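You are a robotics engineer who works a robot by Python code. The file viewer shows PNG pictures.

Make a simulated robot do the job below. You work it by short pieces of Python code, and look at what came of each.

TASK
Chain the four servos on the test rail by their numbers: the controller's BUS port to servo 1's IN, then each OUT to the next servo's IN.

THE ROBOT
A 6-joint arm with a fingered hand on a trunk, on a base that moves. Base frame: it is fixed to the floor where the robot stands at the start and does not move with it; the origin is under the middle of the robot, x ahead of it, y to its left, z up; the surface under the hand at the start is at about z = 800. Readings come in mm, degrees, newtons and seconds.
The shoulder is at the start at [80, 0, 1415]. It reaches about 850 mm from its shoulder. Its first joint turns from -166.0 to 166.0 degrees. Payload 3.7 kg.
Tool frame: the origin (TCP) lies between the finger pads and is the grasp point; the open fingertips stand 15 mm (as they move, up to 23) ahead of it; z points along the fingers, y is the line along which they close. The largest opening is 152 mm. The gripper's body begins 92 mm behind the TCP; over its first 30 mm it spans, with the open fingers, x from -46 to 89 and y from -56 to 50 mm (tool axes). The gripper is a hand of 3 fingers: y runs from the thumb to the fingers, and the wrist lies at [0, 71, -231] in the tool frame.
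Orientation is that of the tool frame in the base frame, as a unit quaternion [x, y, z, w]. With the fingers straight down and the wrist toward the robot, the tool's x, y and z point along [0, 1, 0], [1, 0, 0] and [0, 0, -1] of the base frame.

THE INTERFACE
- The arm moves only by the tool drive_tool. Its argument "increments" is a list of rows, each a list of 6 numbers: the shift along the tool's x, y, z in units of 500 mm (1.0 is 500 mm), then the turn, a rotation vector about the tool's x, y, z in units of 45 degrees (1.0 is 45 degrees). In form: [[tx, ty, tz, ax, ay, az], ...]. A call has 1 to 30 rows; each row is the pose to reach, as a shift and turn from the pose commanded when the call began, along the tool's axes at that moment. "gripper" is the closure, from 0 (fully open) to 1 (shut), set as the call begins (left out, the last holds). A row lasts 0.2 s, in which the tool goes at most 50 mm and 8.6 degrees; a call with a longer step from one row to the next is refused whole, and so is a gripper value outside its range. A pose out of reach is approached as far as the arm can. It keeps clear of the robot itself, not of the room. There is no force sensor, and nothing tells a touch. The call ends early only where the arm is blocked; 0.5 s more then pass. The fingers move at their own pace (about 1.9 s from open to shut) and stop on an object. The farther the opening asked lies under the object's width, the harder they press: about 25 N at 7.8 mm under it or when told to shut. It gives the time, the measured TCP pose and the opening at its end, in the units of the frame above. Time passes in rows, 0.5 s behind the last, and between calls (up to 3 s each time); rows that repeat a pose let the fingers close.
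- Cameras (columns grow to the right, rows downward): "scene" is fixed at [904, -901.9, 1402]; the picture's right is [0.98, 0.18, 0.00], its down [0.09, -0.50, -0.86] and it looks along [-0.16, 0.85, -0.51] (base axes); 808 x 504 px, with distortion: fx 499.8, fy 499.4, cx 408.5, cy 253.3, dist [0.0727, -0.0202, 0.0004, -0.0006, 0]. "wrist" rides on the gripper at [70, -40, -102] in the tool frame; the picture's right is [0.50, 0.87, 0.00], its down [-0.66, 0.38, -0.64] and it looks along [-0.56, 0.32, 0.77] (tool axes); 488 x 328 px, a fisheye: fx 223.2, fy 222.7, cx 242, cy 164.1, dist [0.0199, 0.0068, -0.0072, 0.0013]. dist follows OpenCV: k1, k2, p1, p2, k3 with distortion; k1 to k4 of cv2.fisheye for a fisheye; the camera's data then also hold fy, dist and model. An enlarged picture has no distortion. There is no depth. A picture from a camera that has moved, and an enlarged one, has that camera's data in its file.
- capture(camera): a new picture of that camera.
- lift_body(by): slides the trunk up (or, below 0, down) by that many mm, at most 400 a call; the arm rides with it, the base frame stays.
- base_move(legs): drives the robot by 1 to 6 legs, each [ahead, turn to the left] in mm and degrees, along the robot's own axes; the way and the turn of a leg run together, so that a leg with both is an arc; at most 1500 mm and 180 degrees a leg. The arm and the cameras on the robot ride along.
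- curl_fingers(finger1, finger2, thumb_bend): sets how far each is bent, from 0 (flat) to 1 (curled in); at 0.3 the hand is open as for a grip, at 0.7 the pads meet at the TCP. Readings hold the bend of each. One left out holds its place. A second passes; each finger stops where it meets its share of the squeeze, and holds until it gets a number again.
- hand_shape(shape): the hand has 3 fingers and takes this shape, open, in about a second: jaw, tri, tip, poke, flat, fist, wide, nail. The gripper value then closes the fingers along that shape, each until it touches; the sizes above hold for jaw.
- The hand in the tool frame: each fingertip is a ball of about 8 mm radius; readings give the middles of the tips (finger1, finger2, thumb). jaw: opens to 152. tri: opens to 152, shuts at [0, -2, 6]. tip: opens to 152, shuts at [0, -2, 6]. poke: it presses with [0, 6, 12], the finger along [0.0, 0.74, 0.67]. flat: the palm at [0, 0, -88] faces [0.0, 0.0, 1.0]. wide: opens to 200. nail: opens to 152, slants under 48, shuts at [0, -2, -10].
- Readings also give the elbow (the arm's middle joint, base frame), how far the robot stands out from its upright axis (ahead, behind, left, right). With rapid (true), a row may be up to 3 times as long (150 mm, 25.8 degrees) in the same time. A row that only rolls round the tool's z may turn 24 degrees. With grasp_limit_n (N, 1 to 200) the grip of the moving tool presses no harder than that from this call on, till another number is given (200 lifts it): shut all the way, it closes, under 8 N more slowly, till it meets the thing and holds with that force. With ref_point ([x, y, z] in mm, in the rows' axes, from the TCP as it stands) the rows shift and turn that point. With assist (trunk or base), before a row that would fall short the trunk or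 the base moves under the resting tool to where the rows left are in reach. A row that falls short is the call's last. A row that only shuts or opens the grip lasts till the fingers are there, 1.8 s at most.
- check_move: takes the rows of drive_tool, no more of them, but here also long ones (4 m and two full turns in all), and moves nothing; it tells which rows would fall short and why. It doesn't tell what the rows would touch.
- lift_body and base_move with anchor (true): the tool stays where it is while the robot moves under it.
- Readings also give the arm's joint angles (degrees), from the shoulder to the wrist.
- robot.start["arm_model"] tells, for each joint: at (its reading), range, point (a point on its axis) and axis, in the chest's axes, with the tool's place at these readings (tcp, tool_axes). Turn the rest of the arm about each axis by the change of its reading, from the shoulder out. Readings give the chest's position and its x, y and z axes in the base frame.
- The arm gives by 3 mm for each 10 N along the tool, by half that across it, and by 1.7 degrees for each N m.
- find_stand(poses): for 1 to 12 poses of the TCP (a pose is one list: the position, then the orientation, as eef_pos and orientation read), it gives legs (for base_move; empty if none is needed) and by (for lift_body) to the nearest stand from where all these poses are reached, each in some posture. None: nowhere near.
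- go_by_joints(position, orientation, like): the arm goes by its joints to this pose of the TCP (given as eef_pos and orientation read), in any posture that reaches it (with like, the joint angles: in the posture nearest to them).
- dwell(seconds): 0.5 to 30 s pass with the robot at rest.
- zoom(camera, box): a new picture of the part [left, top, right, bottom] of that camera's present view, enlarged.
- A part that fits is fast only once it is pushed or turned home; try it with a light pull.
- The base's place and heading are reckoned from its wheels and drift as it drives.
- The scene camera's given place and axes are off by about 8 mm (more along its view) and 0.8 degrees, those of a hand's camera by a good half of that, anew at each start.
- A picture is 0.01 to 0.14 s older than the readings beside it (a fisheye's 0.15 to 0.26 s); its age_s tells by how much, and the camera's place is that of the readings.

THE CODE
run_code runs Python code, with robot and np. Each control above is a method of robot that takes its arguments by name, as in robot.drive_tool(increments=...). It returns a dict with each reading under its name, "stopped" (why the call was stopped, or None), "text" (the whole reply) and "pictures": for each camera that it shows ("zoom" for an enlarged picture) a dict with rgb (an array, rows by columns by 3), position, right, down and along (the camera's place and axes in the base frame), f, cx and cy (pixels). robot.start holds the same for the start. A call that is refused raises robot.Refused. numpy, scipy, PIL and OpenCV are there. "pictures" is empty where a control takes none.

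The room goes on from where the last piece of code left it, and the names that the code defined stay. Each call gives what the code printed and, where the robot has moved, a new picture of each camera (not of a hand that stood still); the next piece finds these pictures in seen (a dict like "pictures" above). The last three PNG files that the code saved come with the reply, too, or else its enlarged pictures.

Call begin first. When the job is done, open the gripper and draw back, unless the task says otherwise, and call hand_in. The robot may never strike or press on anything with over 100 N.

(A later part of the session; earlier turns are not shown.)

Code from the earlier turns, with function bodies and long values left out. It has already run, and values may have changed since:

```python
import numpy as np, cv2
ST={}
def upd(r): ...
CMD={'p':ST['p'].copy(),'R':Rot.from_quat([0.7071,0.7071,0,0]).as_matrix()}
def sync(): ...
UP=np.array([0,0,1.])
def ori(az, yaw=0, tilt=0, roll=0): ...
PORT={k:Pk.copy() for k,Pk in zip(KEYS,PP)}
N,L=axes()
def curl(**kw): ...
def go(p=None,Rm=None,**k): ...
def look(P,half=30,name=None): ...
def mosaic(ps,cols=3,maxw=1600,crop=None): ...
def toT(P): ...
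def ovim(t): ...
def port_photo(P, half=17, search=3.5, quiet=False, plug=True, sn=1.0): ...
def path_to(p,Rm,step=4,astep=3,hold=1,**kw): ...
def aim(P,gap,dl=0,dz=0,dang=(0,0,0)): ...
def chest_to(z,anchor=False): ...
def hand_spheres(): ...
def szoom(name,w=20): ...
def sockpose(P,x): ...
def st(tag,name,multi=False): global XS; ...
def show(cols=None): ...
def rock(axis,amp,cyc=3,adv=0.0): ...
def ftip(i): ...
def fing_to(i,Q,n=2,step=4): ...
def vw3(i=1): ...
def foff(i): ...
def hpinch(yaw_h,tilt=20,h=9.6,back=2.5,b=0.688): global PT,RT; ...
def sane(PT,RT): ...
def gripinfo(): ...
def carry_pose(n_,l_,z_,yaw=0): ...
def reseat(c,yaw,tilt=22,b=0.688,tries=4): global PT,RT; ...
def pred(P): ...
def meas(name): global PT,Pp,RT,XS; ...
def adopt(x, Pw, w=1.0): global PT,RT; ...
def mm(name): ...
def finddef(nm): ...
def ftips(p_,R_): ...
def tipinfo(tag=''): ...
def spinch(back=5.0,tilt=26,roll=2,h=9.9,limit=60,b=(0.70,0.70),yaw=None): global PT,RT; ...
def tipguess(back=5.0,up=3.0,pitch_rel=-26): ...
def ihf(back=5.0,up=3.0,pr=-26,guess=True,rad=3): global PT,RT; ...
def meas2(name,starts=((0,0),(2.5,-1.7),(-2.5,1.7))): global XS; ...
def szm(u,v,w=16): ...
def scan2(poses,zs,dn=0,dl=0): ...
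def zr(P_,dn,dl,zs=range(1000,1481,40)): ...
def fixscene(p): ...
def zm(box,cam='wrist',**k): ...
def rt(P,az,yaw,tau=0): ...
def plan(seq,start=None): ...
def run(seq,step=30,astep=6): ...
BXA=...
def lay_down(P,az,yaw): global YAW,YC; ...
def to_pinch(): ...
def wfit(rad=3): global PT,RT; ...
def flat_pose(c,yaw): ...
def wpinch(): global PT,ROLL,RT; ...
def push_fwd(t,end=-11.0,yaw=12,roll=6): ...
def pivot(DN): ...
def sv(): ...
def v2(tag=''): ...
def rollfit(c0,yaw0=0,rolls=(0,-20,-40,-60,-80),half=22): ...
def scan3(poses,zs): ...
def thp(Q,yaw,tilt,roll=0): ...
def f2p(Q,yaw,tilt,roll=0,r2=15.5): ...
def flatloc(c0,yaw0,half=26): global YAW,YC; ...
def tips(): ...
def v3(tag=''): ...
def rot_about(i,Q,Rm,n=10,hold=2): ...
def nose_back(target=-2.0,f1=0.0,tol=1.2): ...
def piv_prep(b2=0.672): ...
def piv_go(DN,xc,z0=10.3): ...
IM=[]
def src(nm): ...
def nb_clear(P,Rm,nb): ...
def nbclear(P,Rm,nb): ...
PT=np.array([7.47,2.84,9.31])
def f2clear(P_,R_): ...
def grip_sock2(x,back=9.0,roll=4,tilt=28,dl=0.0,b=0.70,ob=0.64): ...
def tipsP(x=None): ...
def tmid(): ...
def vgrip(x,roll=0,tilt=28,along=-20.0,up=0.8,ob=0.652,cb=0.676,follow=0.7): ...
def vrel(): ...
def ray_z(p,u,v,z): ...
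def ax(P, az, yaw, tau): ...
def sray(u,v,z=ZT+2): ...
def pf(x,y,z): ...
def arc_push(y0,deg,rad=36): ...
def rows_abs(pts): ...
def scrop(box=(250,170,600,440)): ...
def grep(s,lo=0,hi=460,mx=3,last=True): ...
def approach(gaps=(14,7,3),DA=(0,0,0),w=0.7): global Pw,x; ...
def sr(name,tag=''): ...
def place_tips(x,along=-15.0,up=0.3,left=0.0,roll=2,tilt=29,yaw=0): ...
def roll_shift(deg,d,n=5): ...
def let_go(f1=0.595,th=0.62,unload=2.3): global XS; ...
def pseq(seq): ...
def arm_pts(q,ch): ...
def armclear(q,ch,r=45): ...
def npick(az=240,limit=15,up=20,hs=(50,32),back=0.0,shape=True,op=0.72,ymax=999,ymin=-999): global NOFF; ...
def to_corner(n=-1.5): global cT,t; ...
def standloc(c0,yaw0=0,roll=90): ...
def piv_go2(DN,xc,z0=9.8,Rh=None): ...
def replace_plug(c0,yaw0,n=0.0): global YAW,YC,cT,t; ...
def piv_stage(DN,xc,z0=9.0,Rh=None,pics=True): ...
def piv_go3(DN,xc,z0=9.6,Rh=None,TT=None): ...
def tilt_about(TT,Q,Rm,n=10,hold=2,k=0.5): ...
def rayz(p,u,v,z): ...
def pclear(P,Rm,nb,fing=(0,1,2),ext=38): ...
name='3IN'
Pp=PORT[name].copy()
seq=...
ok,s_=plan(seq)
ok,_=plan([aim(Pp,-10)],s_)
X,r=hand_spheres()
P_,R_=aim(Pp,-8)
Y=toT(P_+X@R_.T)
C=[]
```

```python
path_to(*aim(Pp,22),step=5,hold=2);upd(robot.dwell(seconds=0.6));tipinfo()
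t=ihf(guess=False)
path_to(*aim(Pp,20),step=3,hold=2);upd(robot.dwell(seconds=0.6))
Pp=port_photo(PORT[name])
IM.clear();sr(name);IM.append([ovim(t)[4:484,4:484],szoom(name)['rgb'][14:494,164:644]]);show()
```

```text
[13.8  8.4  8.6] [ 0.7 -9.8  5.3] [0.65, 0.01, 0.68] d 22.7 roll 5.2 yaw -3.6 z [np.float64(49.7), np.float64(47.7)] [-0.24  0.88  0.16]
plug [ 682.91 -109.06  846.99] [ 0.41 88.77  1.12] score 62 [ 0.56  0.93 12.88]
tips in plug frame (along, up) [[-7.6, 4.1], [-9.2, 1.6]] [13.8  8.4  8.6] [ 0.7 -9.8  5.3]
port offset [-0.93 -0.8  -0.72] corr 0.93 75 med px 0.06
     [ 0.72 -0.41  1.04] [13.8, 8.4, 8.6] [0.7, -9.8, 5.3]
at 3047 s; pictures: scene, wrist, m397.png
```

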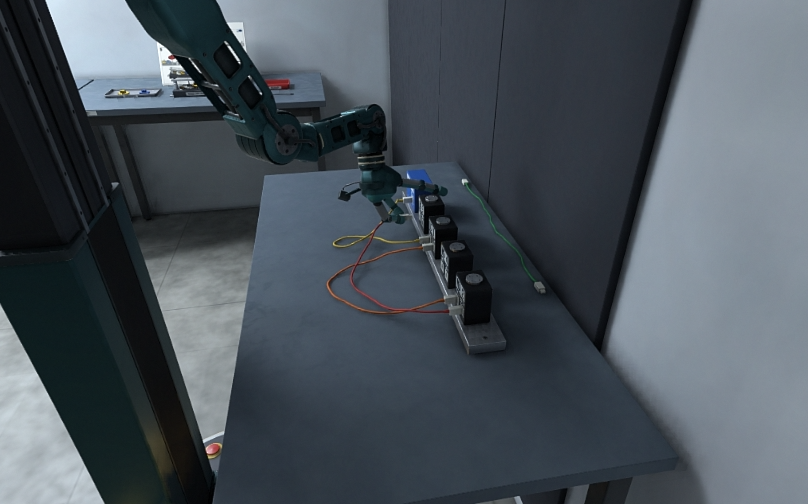

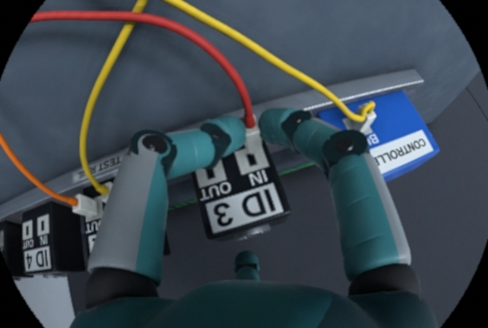

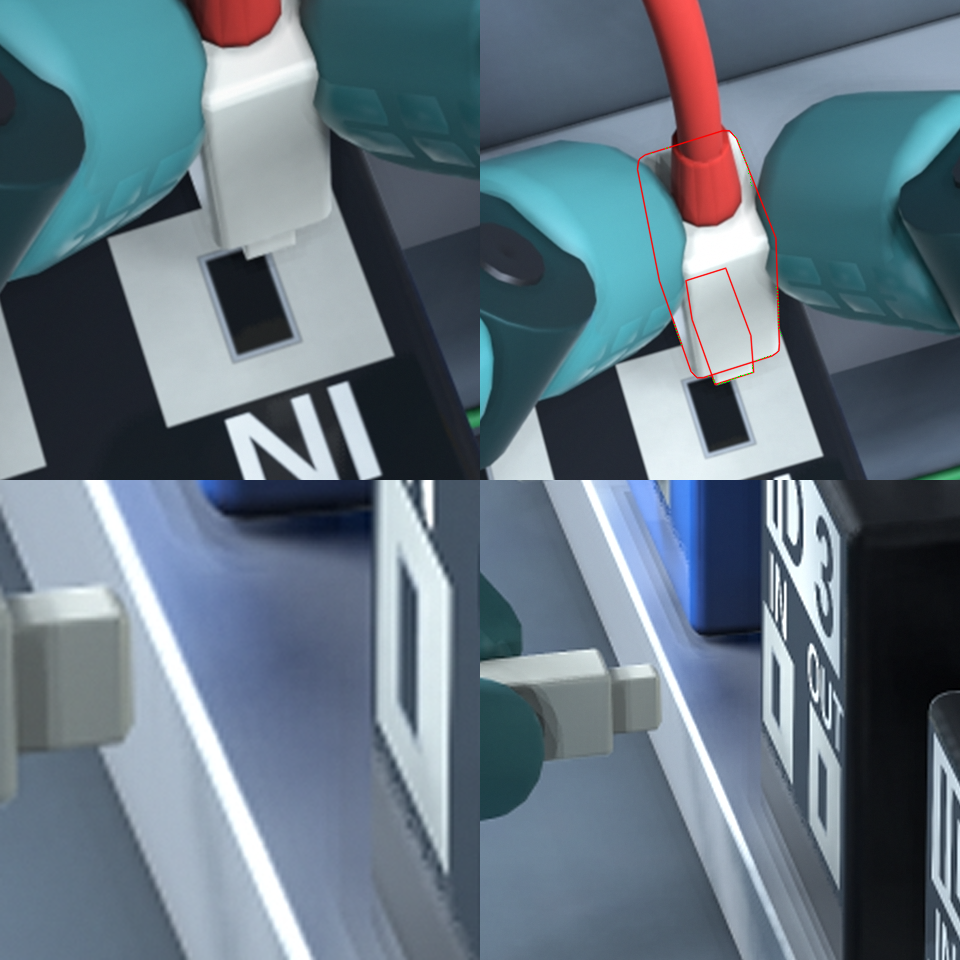

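```python
IM.clear()
approach((12,6,3))
path_to(*aim(Pp,1.5),step=1.5,hold=2);upd(robot.dwell(seconds=0.5));x,Pw=meas2(name)
IM[:]=IM[1:];sr(name);show()
```

```text
3IN depth -10.7  l -0.0 z -0.5  yaw -0.7 pitch 1.1 roll -0.3 score 103 [86, 36] port [-0.6 -0.1 -0.6]
    pred [-12.   0.   0.   0.   0.   0.] [1.24 0.29 0.66]
3IN depth -5.9  l 0.6 z 0.1  yaw -0.0 pitch 0.5 roll 0.0 score 100 [95, 28] port [-0.6 -0.6 -0.8]
    pred [-6. -0.  0.  0.  0. -0.] [-0.1   0.48 -0.99]
3IN depth -2.9  l 0.2 z -0.5  yaw -0.3 pitch 0.3 roll 0.0 score 68 [60, 28] port [-0.5 -0.7 -0.3]
    pred [-3. -0.  0.  0.  0. -0.] [ 0.32 -0.07  0.37]
3IN depth -2.5  l 0.1 z 1.5  yaw -0.1 pitch 3.0 roll 0.0 score 69 [66, 30] port [-0.1 -0.8 -0.9]
    pred [-1.5 -0.   0.   0.   0.   0. ] [ 0.21 -0.72 -0.02]
     [ 0.21 -0.72 -0.02] [13.8, 8.4, 8.6] [0.7, -9.8, 5.3]
at 3052 s; pictures: scene, wrist, m398.png
```

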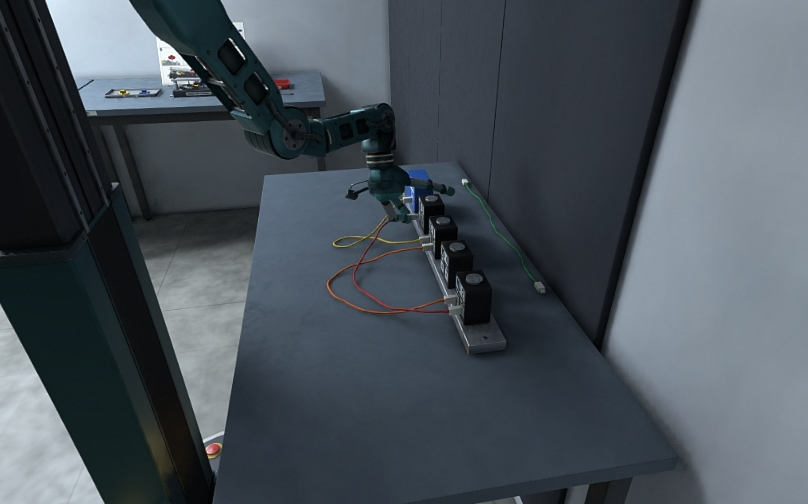

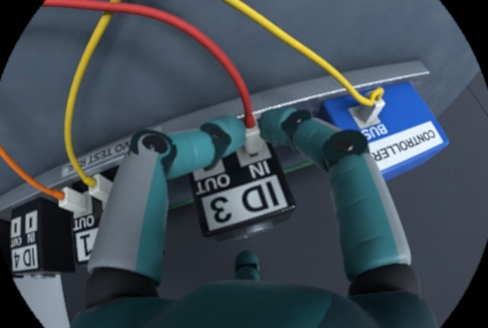

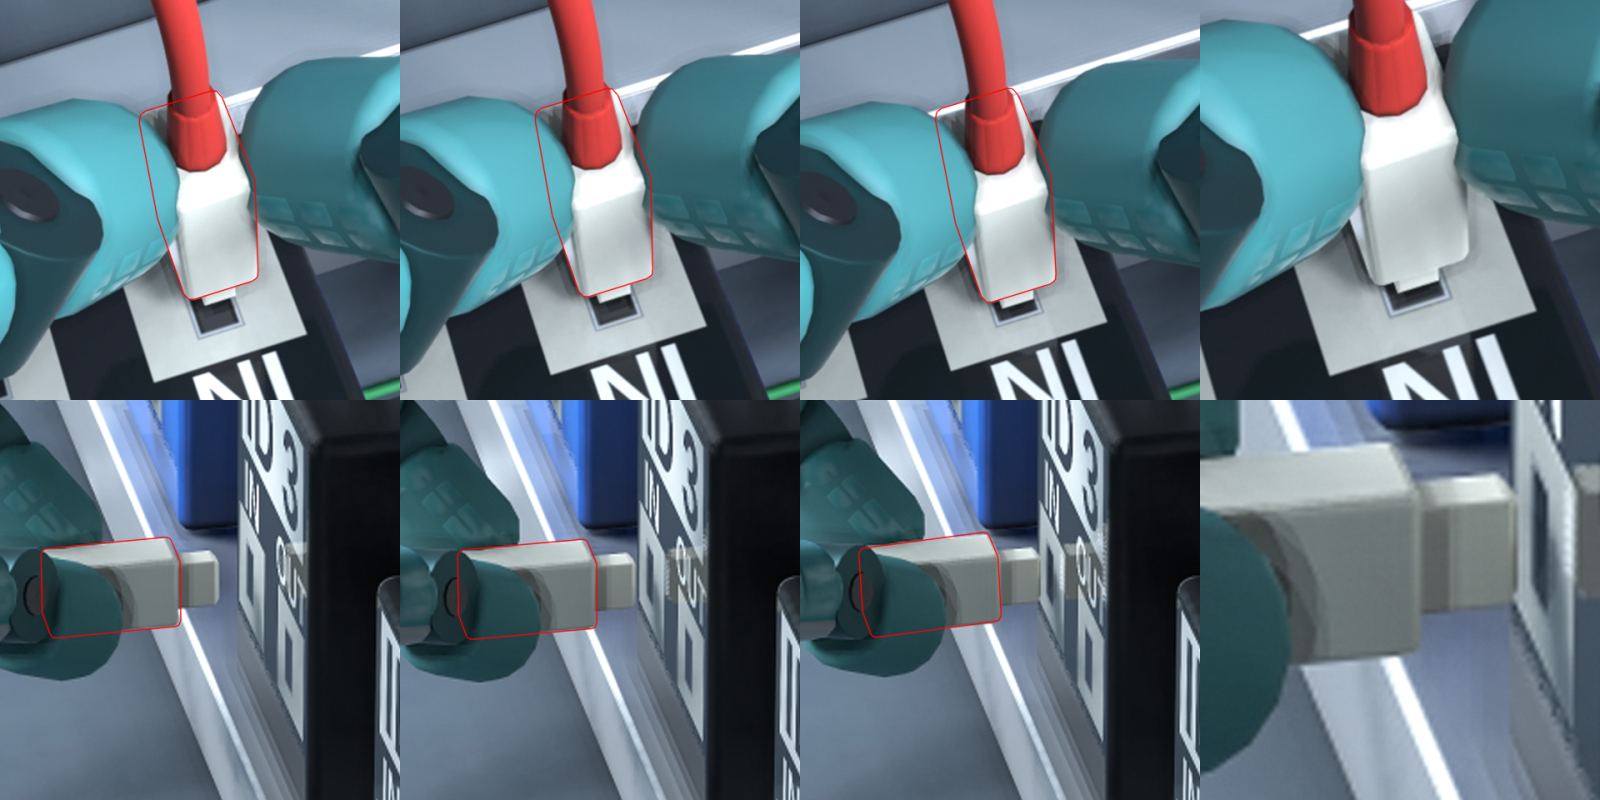

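```python
IM.clear()
path_to(CMD['p']+N*3.5-UP*0.4+L*0.2,CMD['R'],step=1.2,hold=2);upd(robot.dwell(seconds=0.5));sr(name,'a')
path_to(CMD['p']+N*2.2,CMD['R'],step=1.2,hold=2);upd(robot.dwell(seconds=0.5));sr(name,'b')
show()
```

```text
a [-0.14  0.52 -0.12] [13.8, 8.4, 8.6] [0.7, -9.8, 5.3]
    b [-1.06 -0.3   1.48] [13.8, 8.4, 8.6] [0.7, -9.8, 5.3]
at 3055 s; pictures: scene, wrist, m399.png
```

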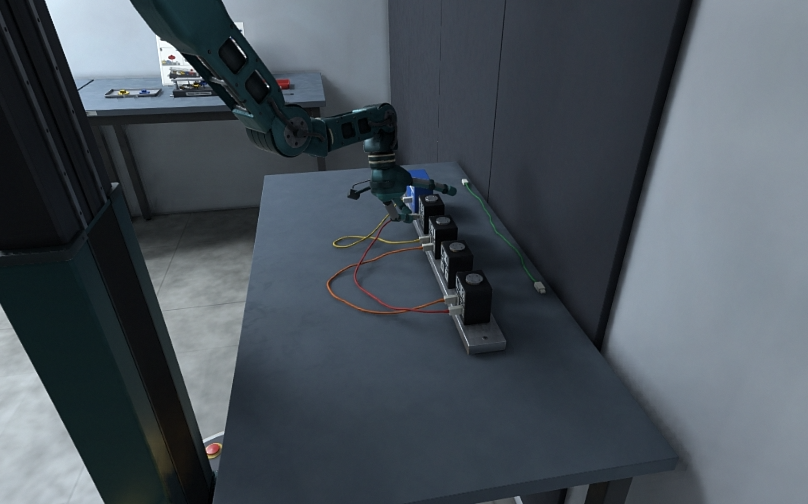

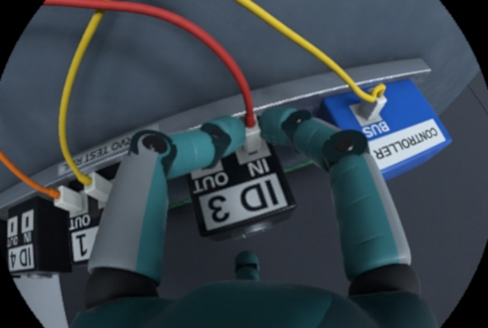

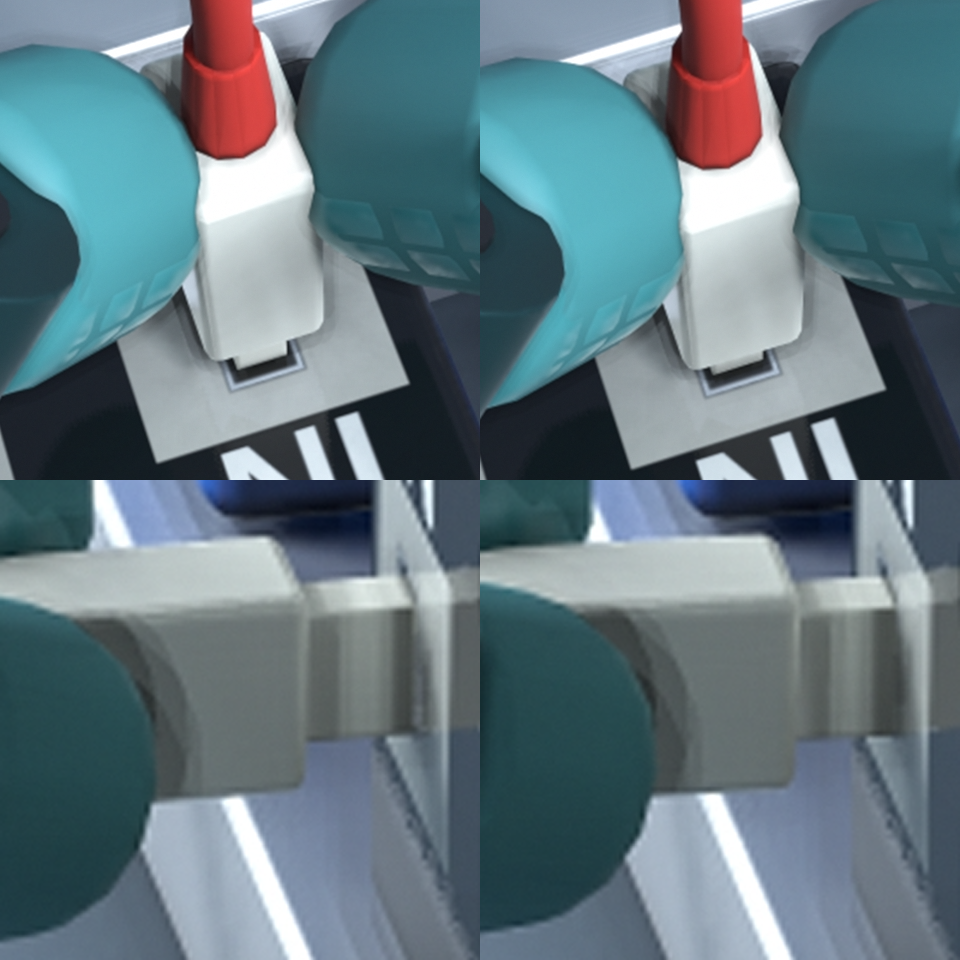

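```python
IM.clear()
path_to(CMD['p']+N*0.8,CMD['R'],hold=1)
rock(L,1.8,4,0.6);upd(robot.dwell(seconds=0.5));sr(name,'a')
rock(L,2.1,4,1.0);upd(robot.dwell(seconds=0.5));sr(name,'b')
show()
```

```text
a [-0.89 -0.71  0.38] [13.8, 8.3, 9.5] [0.7, -9.8, 5.3]
    b [-0.41  0.32  0.28] [13.8, 8.3, 9.5] [0.7, -9.8, 5.3]
at 3068 s; pictures: scene, wrist, m400.png
```

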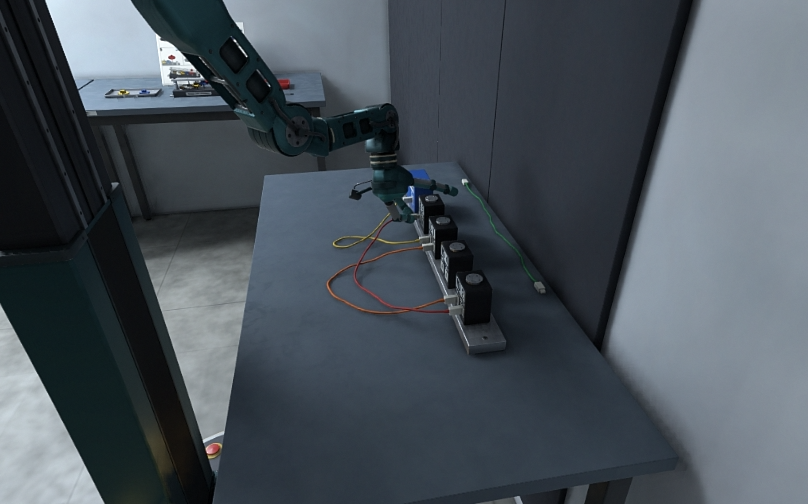

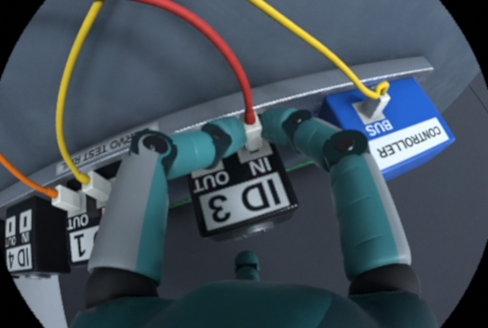

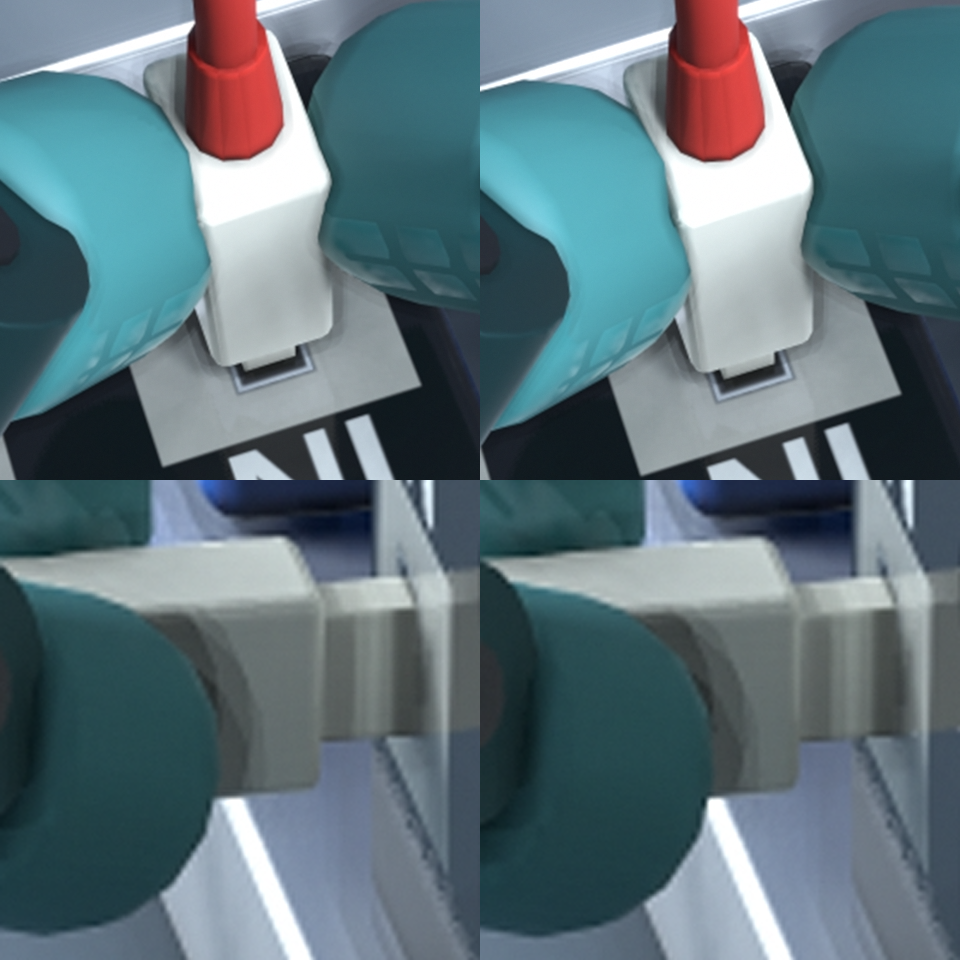

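```python
IM.clear()
XS=np.array([1.3,0,0,0,0,0.]);print(tipsP())
curl(finger1=0.705,thumb_bend=0.71);upd(robot.dwell(seconds=0.8));tipinfo();print(tipsP());sr(name,'sq')
st('sq',name,True)
show()
```

```text
[[-3.4, 4.3, 13.0], [-5.3, 2.5, -9.6]]
tips [[14.1, 8.8, 9.4], [-99.5, 56.7, -13.7], [-0.5, -5.5, 4.3]] [0.63, 0.01, 0.71]
 [14.1  8.8  9.4] [-0.5 -5.5  4.3] [0.63, 0.01, 0.71] d 21.1 roll -3.0 yaw 2.4 z [np.float64(47.8), np.float64(48.9)] [-0.92 -1.52 -0.92]
[[-4.0, 3.3, 11.7], [-3.1, 4.4, -9.3]]
    sq [-0.92 -1.52 -0.92] [14.1, 8.8, 9.4] [-0.5, -5.5, 4.3]
3IN depth 2.1  l 0.1 z -0.1  yaw -5.9 pitch 1.7 roll -6.2 score 38 [32, 18] port [-0.9 -0.   0.5]
    sq [-0.92 -1.52 -0.92] [14.1, 8.8, 9.4] [-0.5, -5.5, 4.3]
at 3070 s; pictures: scene, wrist, m401.png
```

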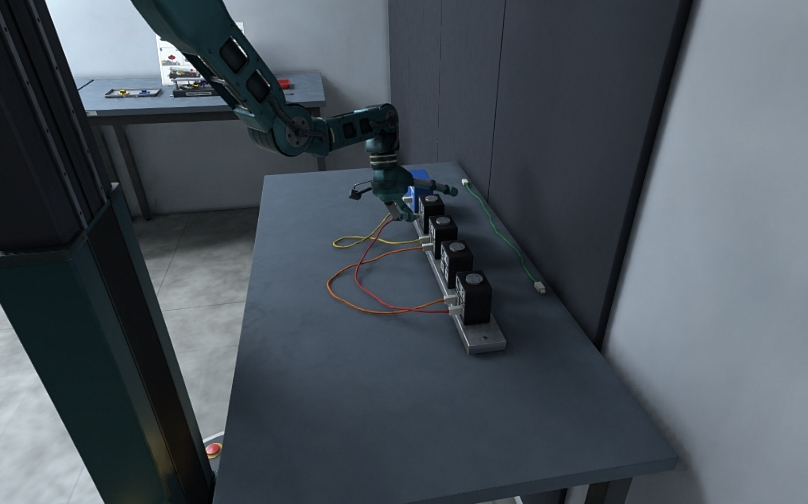

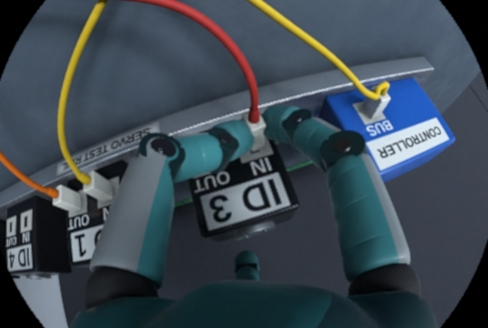

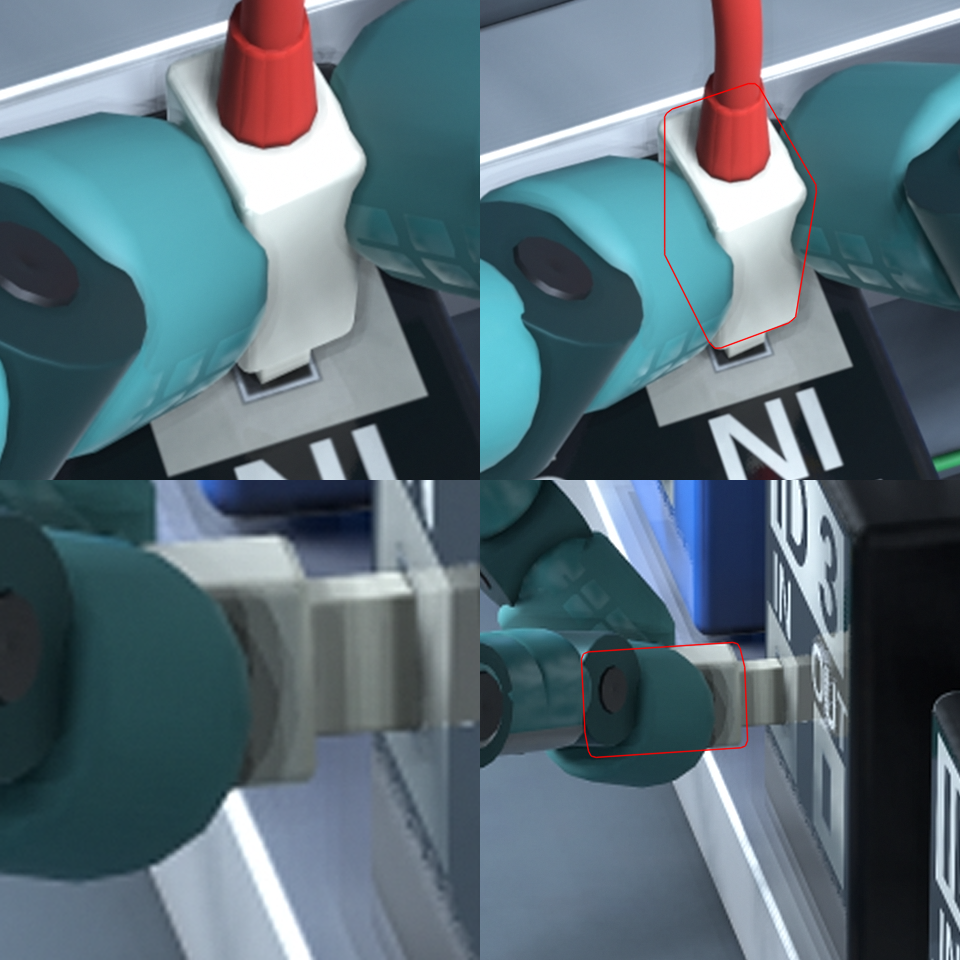

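```python
IM.clear()
roll_shift(7,-L*1.2+N*0.4);upd(robot.dwell(seconds=0.5));sr(name,'rolled');print(tipsP())
path_to(CMD['p']+N*1.2,CMD['R'],hold=1)
rock(L,2.0,4,0.8);upd(robot.dwell(seconds=0.5));sr(name,'a');print(tipsP())
show()
```

```text
rolled [-0.61  0.11  0.04] [16.2, 8.6, 9.7] [-0.5, -5.5, 4.3]
[[-6.5, 7.0, 9.6], [-2.0, 3.7, -12.2]]
    a [-1.68 -0.79  1.74] [16.6, 8.9, 11.0] [-0.2, -4.3, 3.3]
[[-5.0, 7.6, 9.7], [-1.0, 6.8, -12.6]]
at 3078 s; pictures: scene, wrist, m402.png
```

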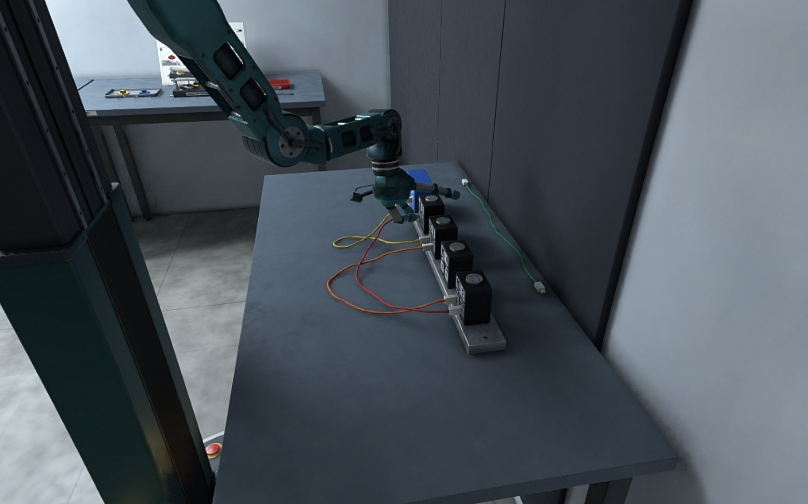

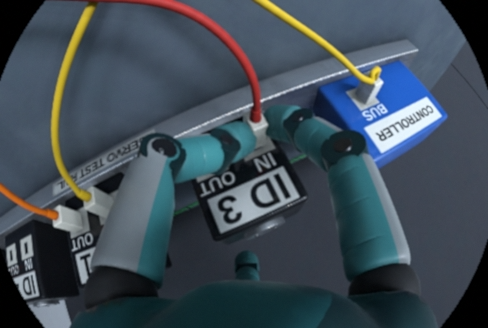

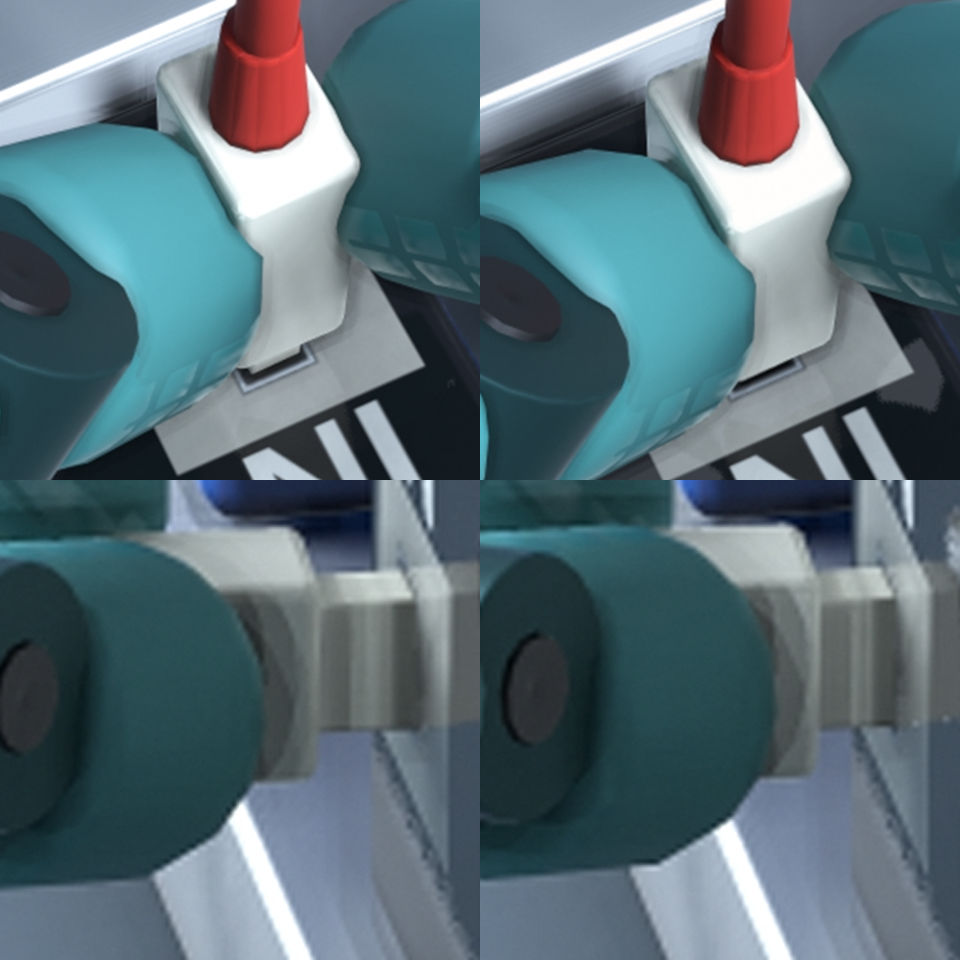

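```python
IM.clear()
X8=np.array([8,0,0,0,0,0.])
path_to(CMD['p']-UP*0.5,CMD['R'],hold=1)
for k in range(2):
    rock(L,2.1,4,1.3);upd(robot.dwell(seconds=0.5));sr(name,str(k));print(tipsP(X8))
show()
```

```text
0 [-1.34 -1.55 -0.66] [16.6, 8.9, 11.0] [-0.3, -3.3, 2.5]
[[-8.3, 2.8, 12.1], [-6.4, 5.7, -10.1]]
    1 [-0.4  -1.57 -0.16] [16.6, 8.9, 11.0] [-0.3, -3.3, 2.5]
[[-6.1, 3.3, 12.1], [-4.1, 6.2, -10.1]]
at 3091 s; pictures: scene, wrist, m403.png
```

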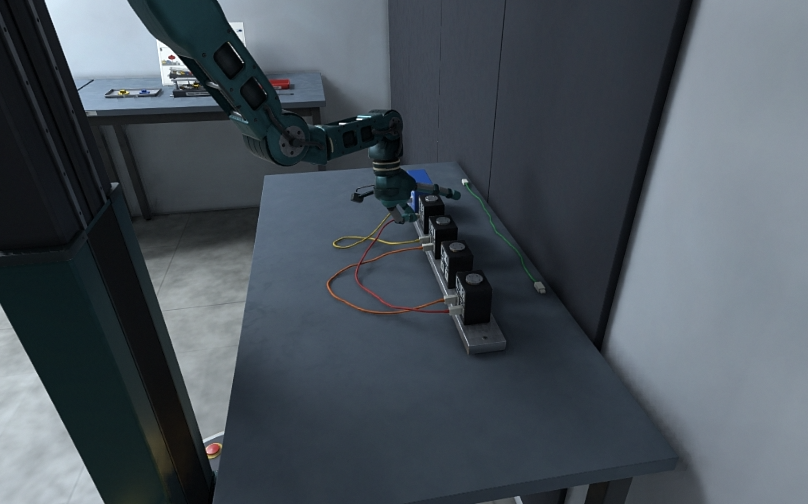

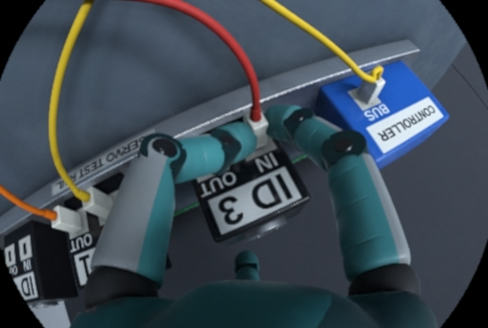

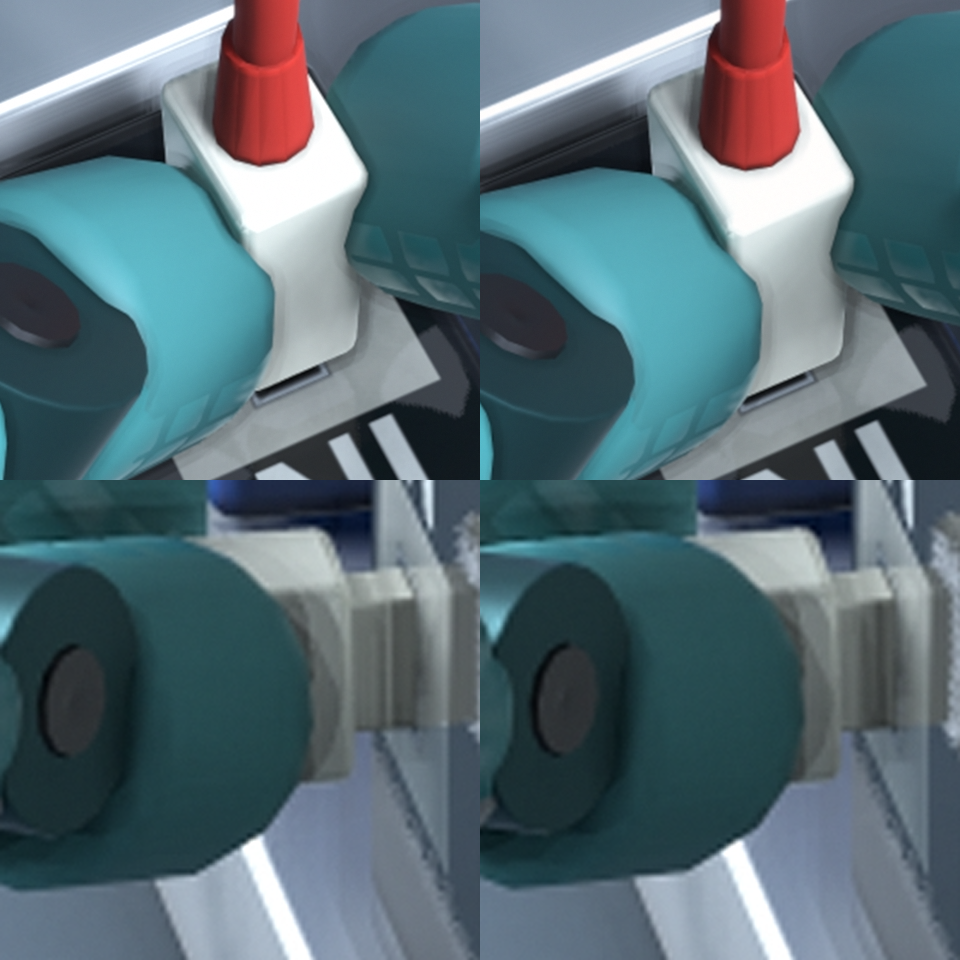

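```python
IM.clear()
path_to(CMD['p']-N*0.5-L*0.8,CMD['R'],hold=1)
curl(finger1=0.60,thumb_bend=0.63);upd(robot.dwell(seconds=0.5))
XS=np.array([3.8,0,0,-2,0,-4.]);print(tipsP())
c,Rp=sockpose(Pp,XS);tp=np.array(ST['r']['fingertips']);m=(tp[0]+tp[2])/2
Rm=ori(150,0,29,8);path_to(c-N*18+UP*5-Rm@m,Rm,step=3,astep=3,hold=2);upd(robot.dwell(seconds=0.6))
st('free',name,True);sr(name);show()
```

```text
tips [[23.0, 13.2, 7.0], [-99.5, 56.7, -13.7], [0.0, -21.8, 5.7]] [0.6, 0.01, 0.62]
[[-5.8, 8.9, 15.7], [-6.3, -8.9, -21.7]]
3IN depth 4.2  l 0.2 z 0.3  yaw -2.5 pitch 0.9 roll -1.8 score 179 [145, 63] port [-0.1 -1.  -0.4]
    free [ 0.14 -0.92  0.25] [22.6, 12.9, 6.2] [0.0, -21.8, 5.7]
     [ 0.14 -0.92  0.25] [22.6, 12.9, 6.2] [0.0, -21.8, 5.7]
at 3095 s; pictures: scene, wrist, m404.png
```

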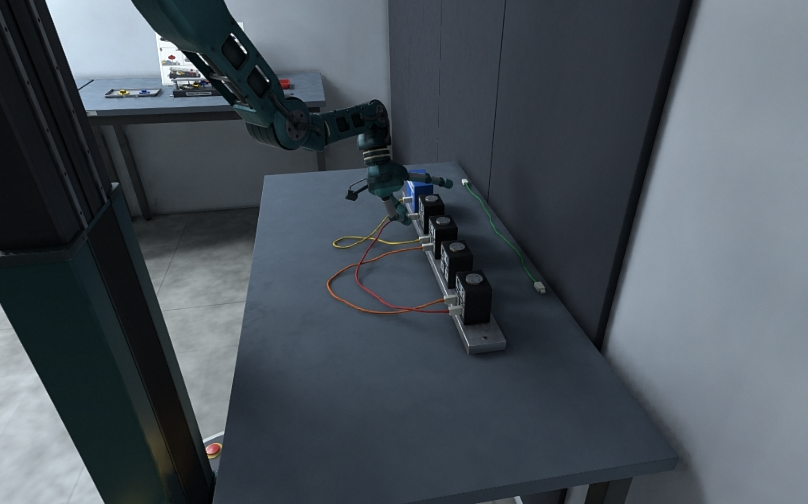

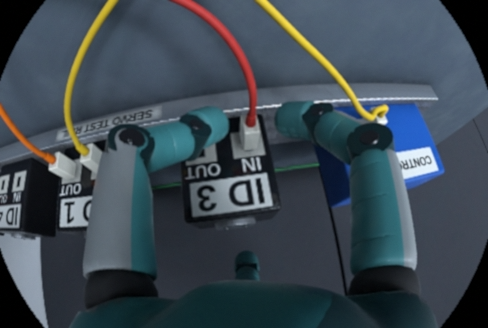

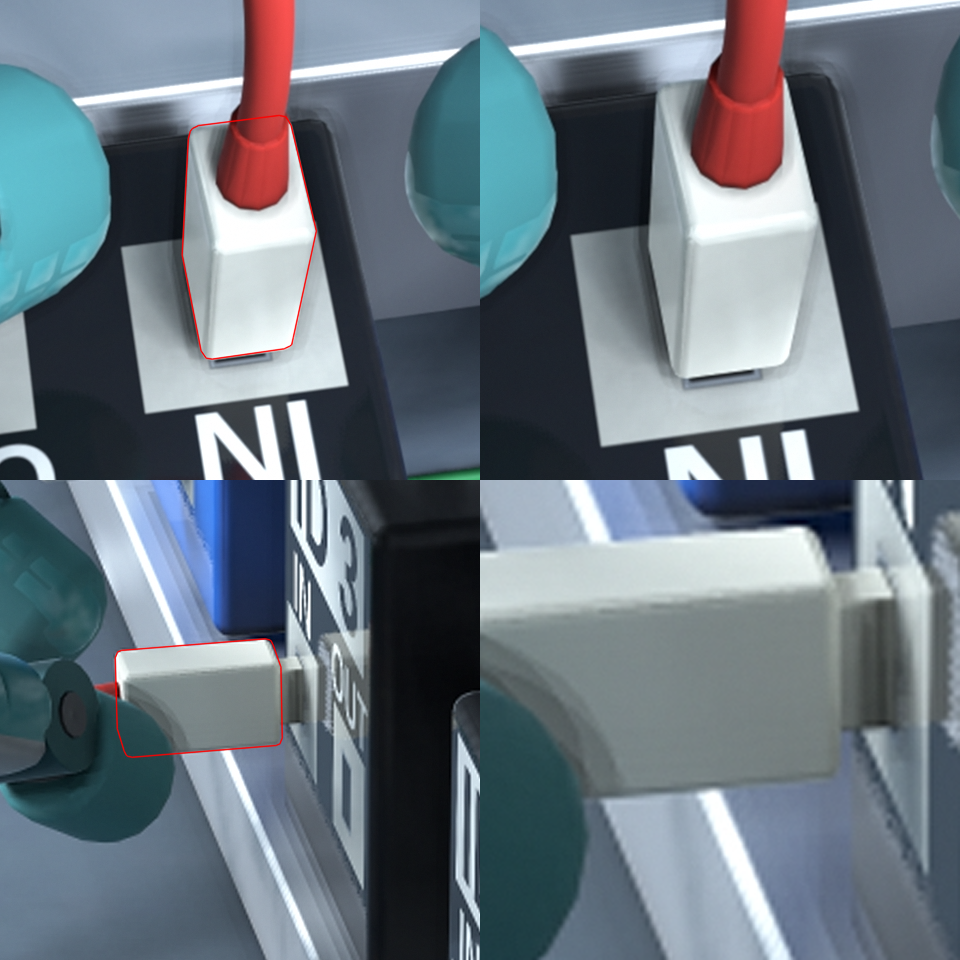

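```python
IM.clear()
Pp=PORT[name]+(-0.4*N-0.8*L-0.5*UP)
curl(finger1=0.652,thumb_bend=0.652)
place_tips(XS,-15.3,up=0.3,roll=4)
curl(finger1=0.70,thumb_bend=0.70);upd(robot.dwell(seconds=0.8));tipinfo();print(tipsP());sr(name,'sq')
show()
```

```text
tips [[14.9, 8.8, 6.3], [-99.5, 56.7, -13.7], [-0.3, -17.9, 7.5]] [0.65, 0.01, 0.65]
placed [[-17.0, 3.4, 15.4], [-15.4, -0.9, -14.9]]
tips [[11.2, 6.0, 8.9], [-99.5, 56.7, -13.7], [-0.5, -9.1, 5.9]] [0.66, 0.01, 0.69]
 [11.2  6.   8.9] [-0.5 -9.1  5.9] [0.66, 0.01, 0.69] d 19.3 roll -7.8 yaw 2.4 z [np.float64(45.2), np.float64(47.8)] [-2.75 -0.79  0.61]
[[-15.9, 1.1, 10.5], [-14.2, 3.1, -8.6]]
    sq [-2.75 -0.79  0.61] [11.2, 6.0, 8.9] [-0.5, -9.1, 5.9]
at 3099 s; pictures: scene, wrist, m405.png
```

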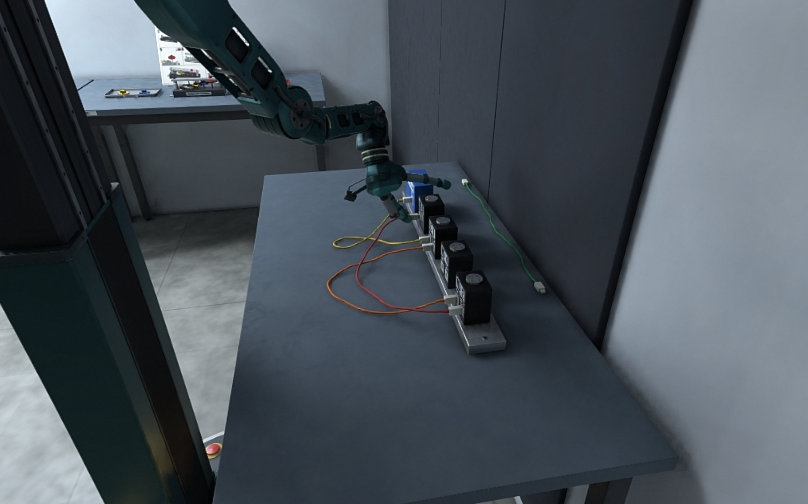

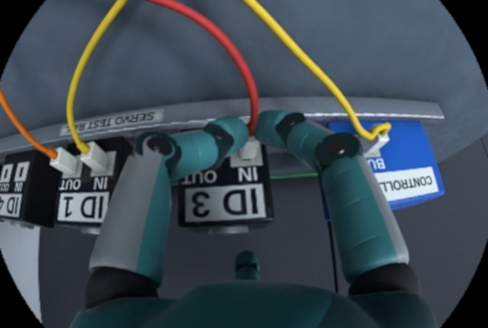

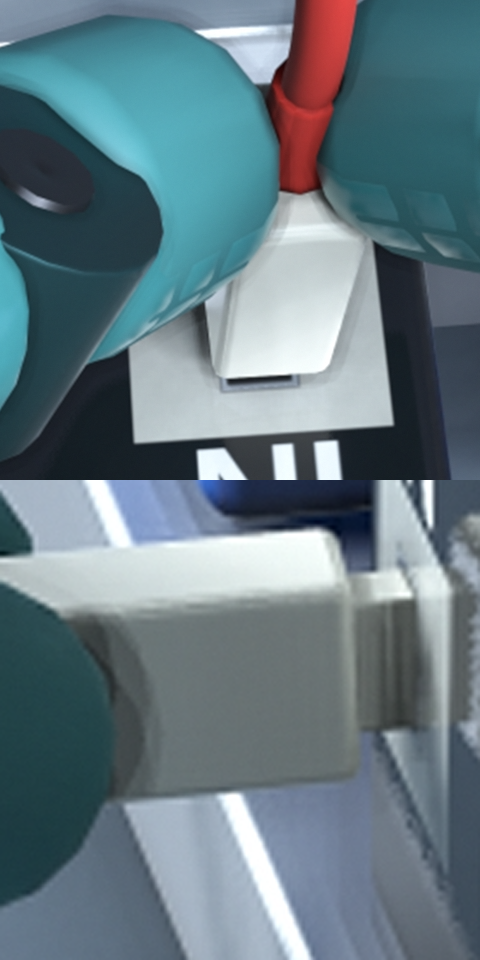

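```python
IM.clear()
path_to(CMD['p']-L*2.2,CMD['R'],step=1.2,hold=1)
for k in range(3):
    rock(L,2.1,4,1.0 if k else 0.5);upd(robot.dwell(seconds=0.5));sr(name,str(k));print(tipsP(X8))
show()
```

```text
0 [-3.31 -2.01  0.01] [10.8, 6.9, 8.9] [-0.2, -7.2, 5.2]
[[-18.6, 0.4, 9.3], [-18.2, 3.6, -8.7]]
    1 [-3.77 -2.01 -0.09] [9.8, 5.9, 8.5] [-0.3, -7.5, 4.8]
[[-18.0, 0.7, 7.9], [-18.0, 3.8, -9.0]]
    2 [-4.74 -1.38 -0.39] [9.8, 5.9, 8.5] [-0.1, -5.5, 3.7]
[[-17.9, 0.4, 8.5], [-17.7, 5.0, -6.7]]
at 3118 s; pictures: scene, wrist, m406.png
```

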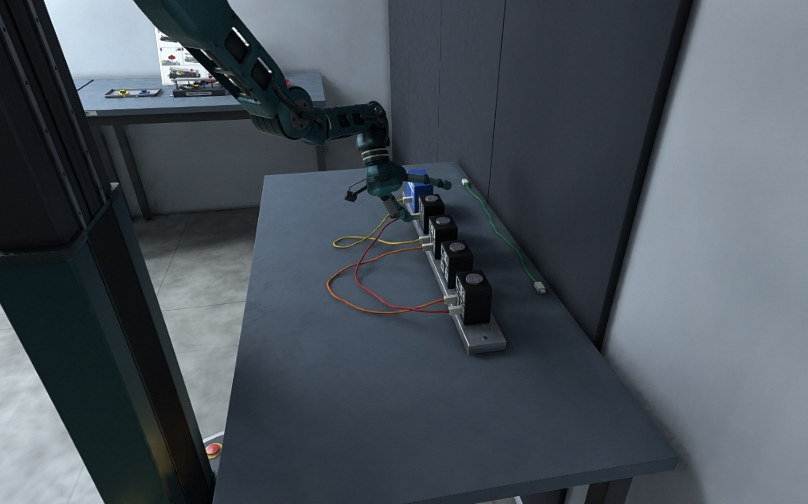

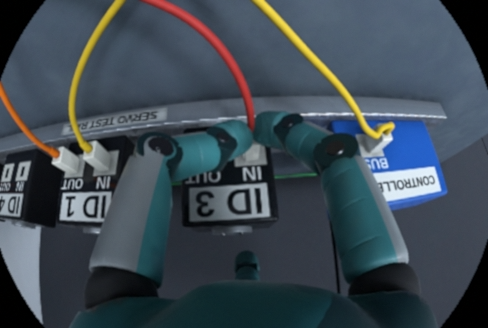

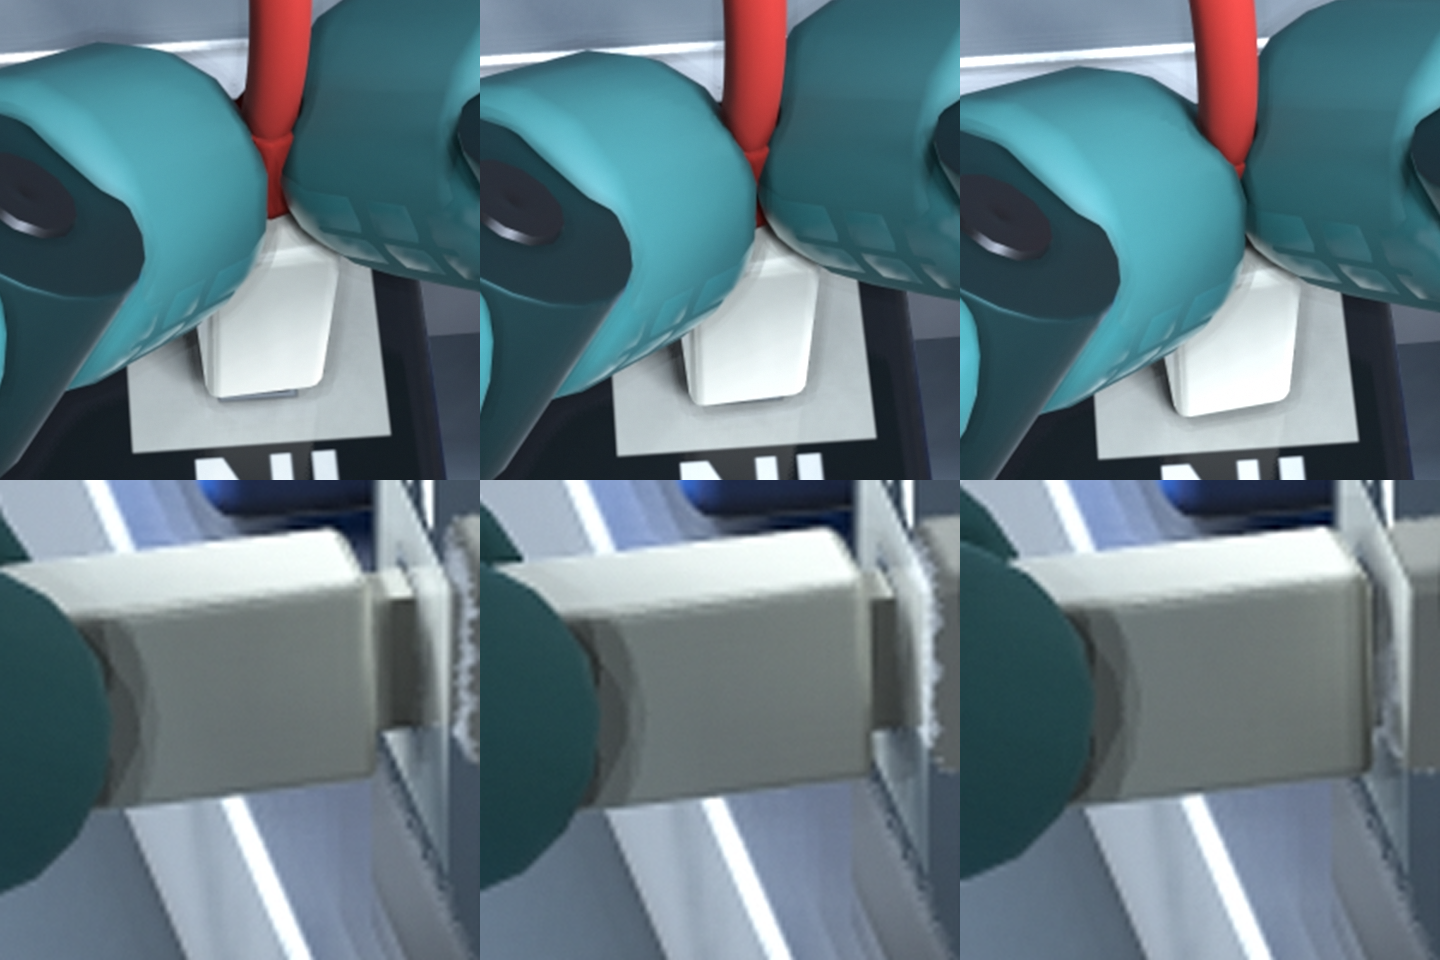

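```python
IM.clear()
rock(L,2.0,4,0.3);upd(robot.dwell(seconds=0.5));sr(name,'a')
let_go(f1=0.60,th=0.62,unload=4.5)
show()
```

```text
a [-4.05 -1.87  0.01] [9.8, 6.4, 8.6] [-0.1, -5.5, 3.7]
tips [[23.5, 13.0, 7.9], [-99.5, 56.7, -13.7], [-0.2, -23.5, 5.8]] [0.6, 0.01, 0.62]
3IN depth 8.0  l -0.0 z 0.2  yaw 0.5 pitch 0.0 roll -4.9 score 203 [154, 76] port [-1.1 -0.1 -0.4]
    free [ 1.84  0.16 -0.27] [23.9, 13.0, 5.4] [-0.2, -23.5, 5.8]
     [ 1.84  0.16 -0.27] [23.9, 13.0, 5.4] [-0.2, -23.5, 5.8]
at 3129 s; pictures: scene, wrist, m407.png
```

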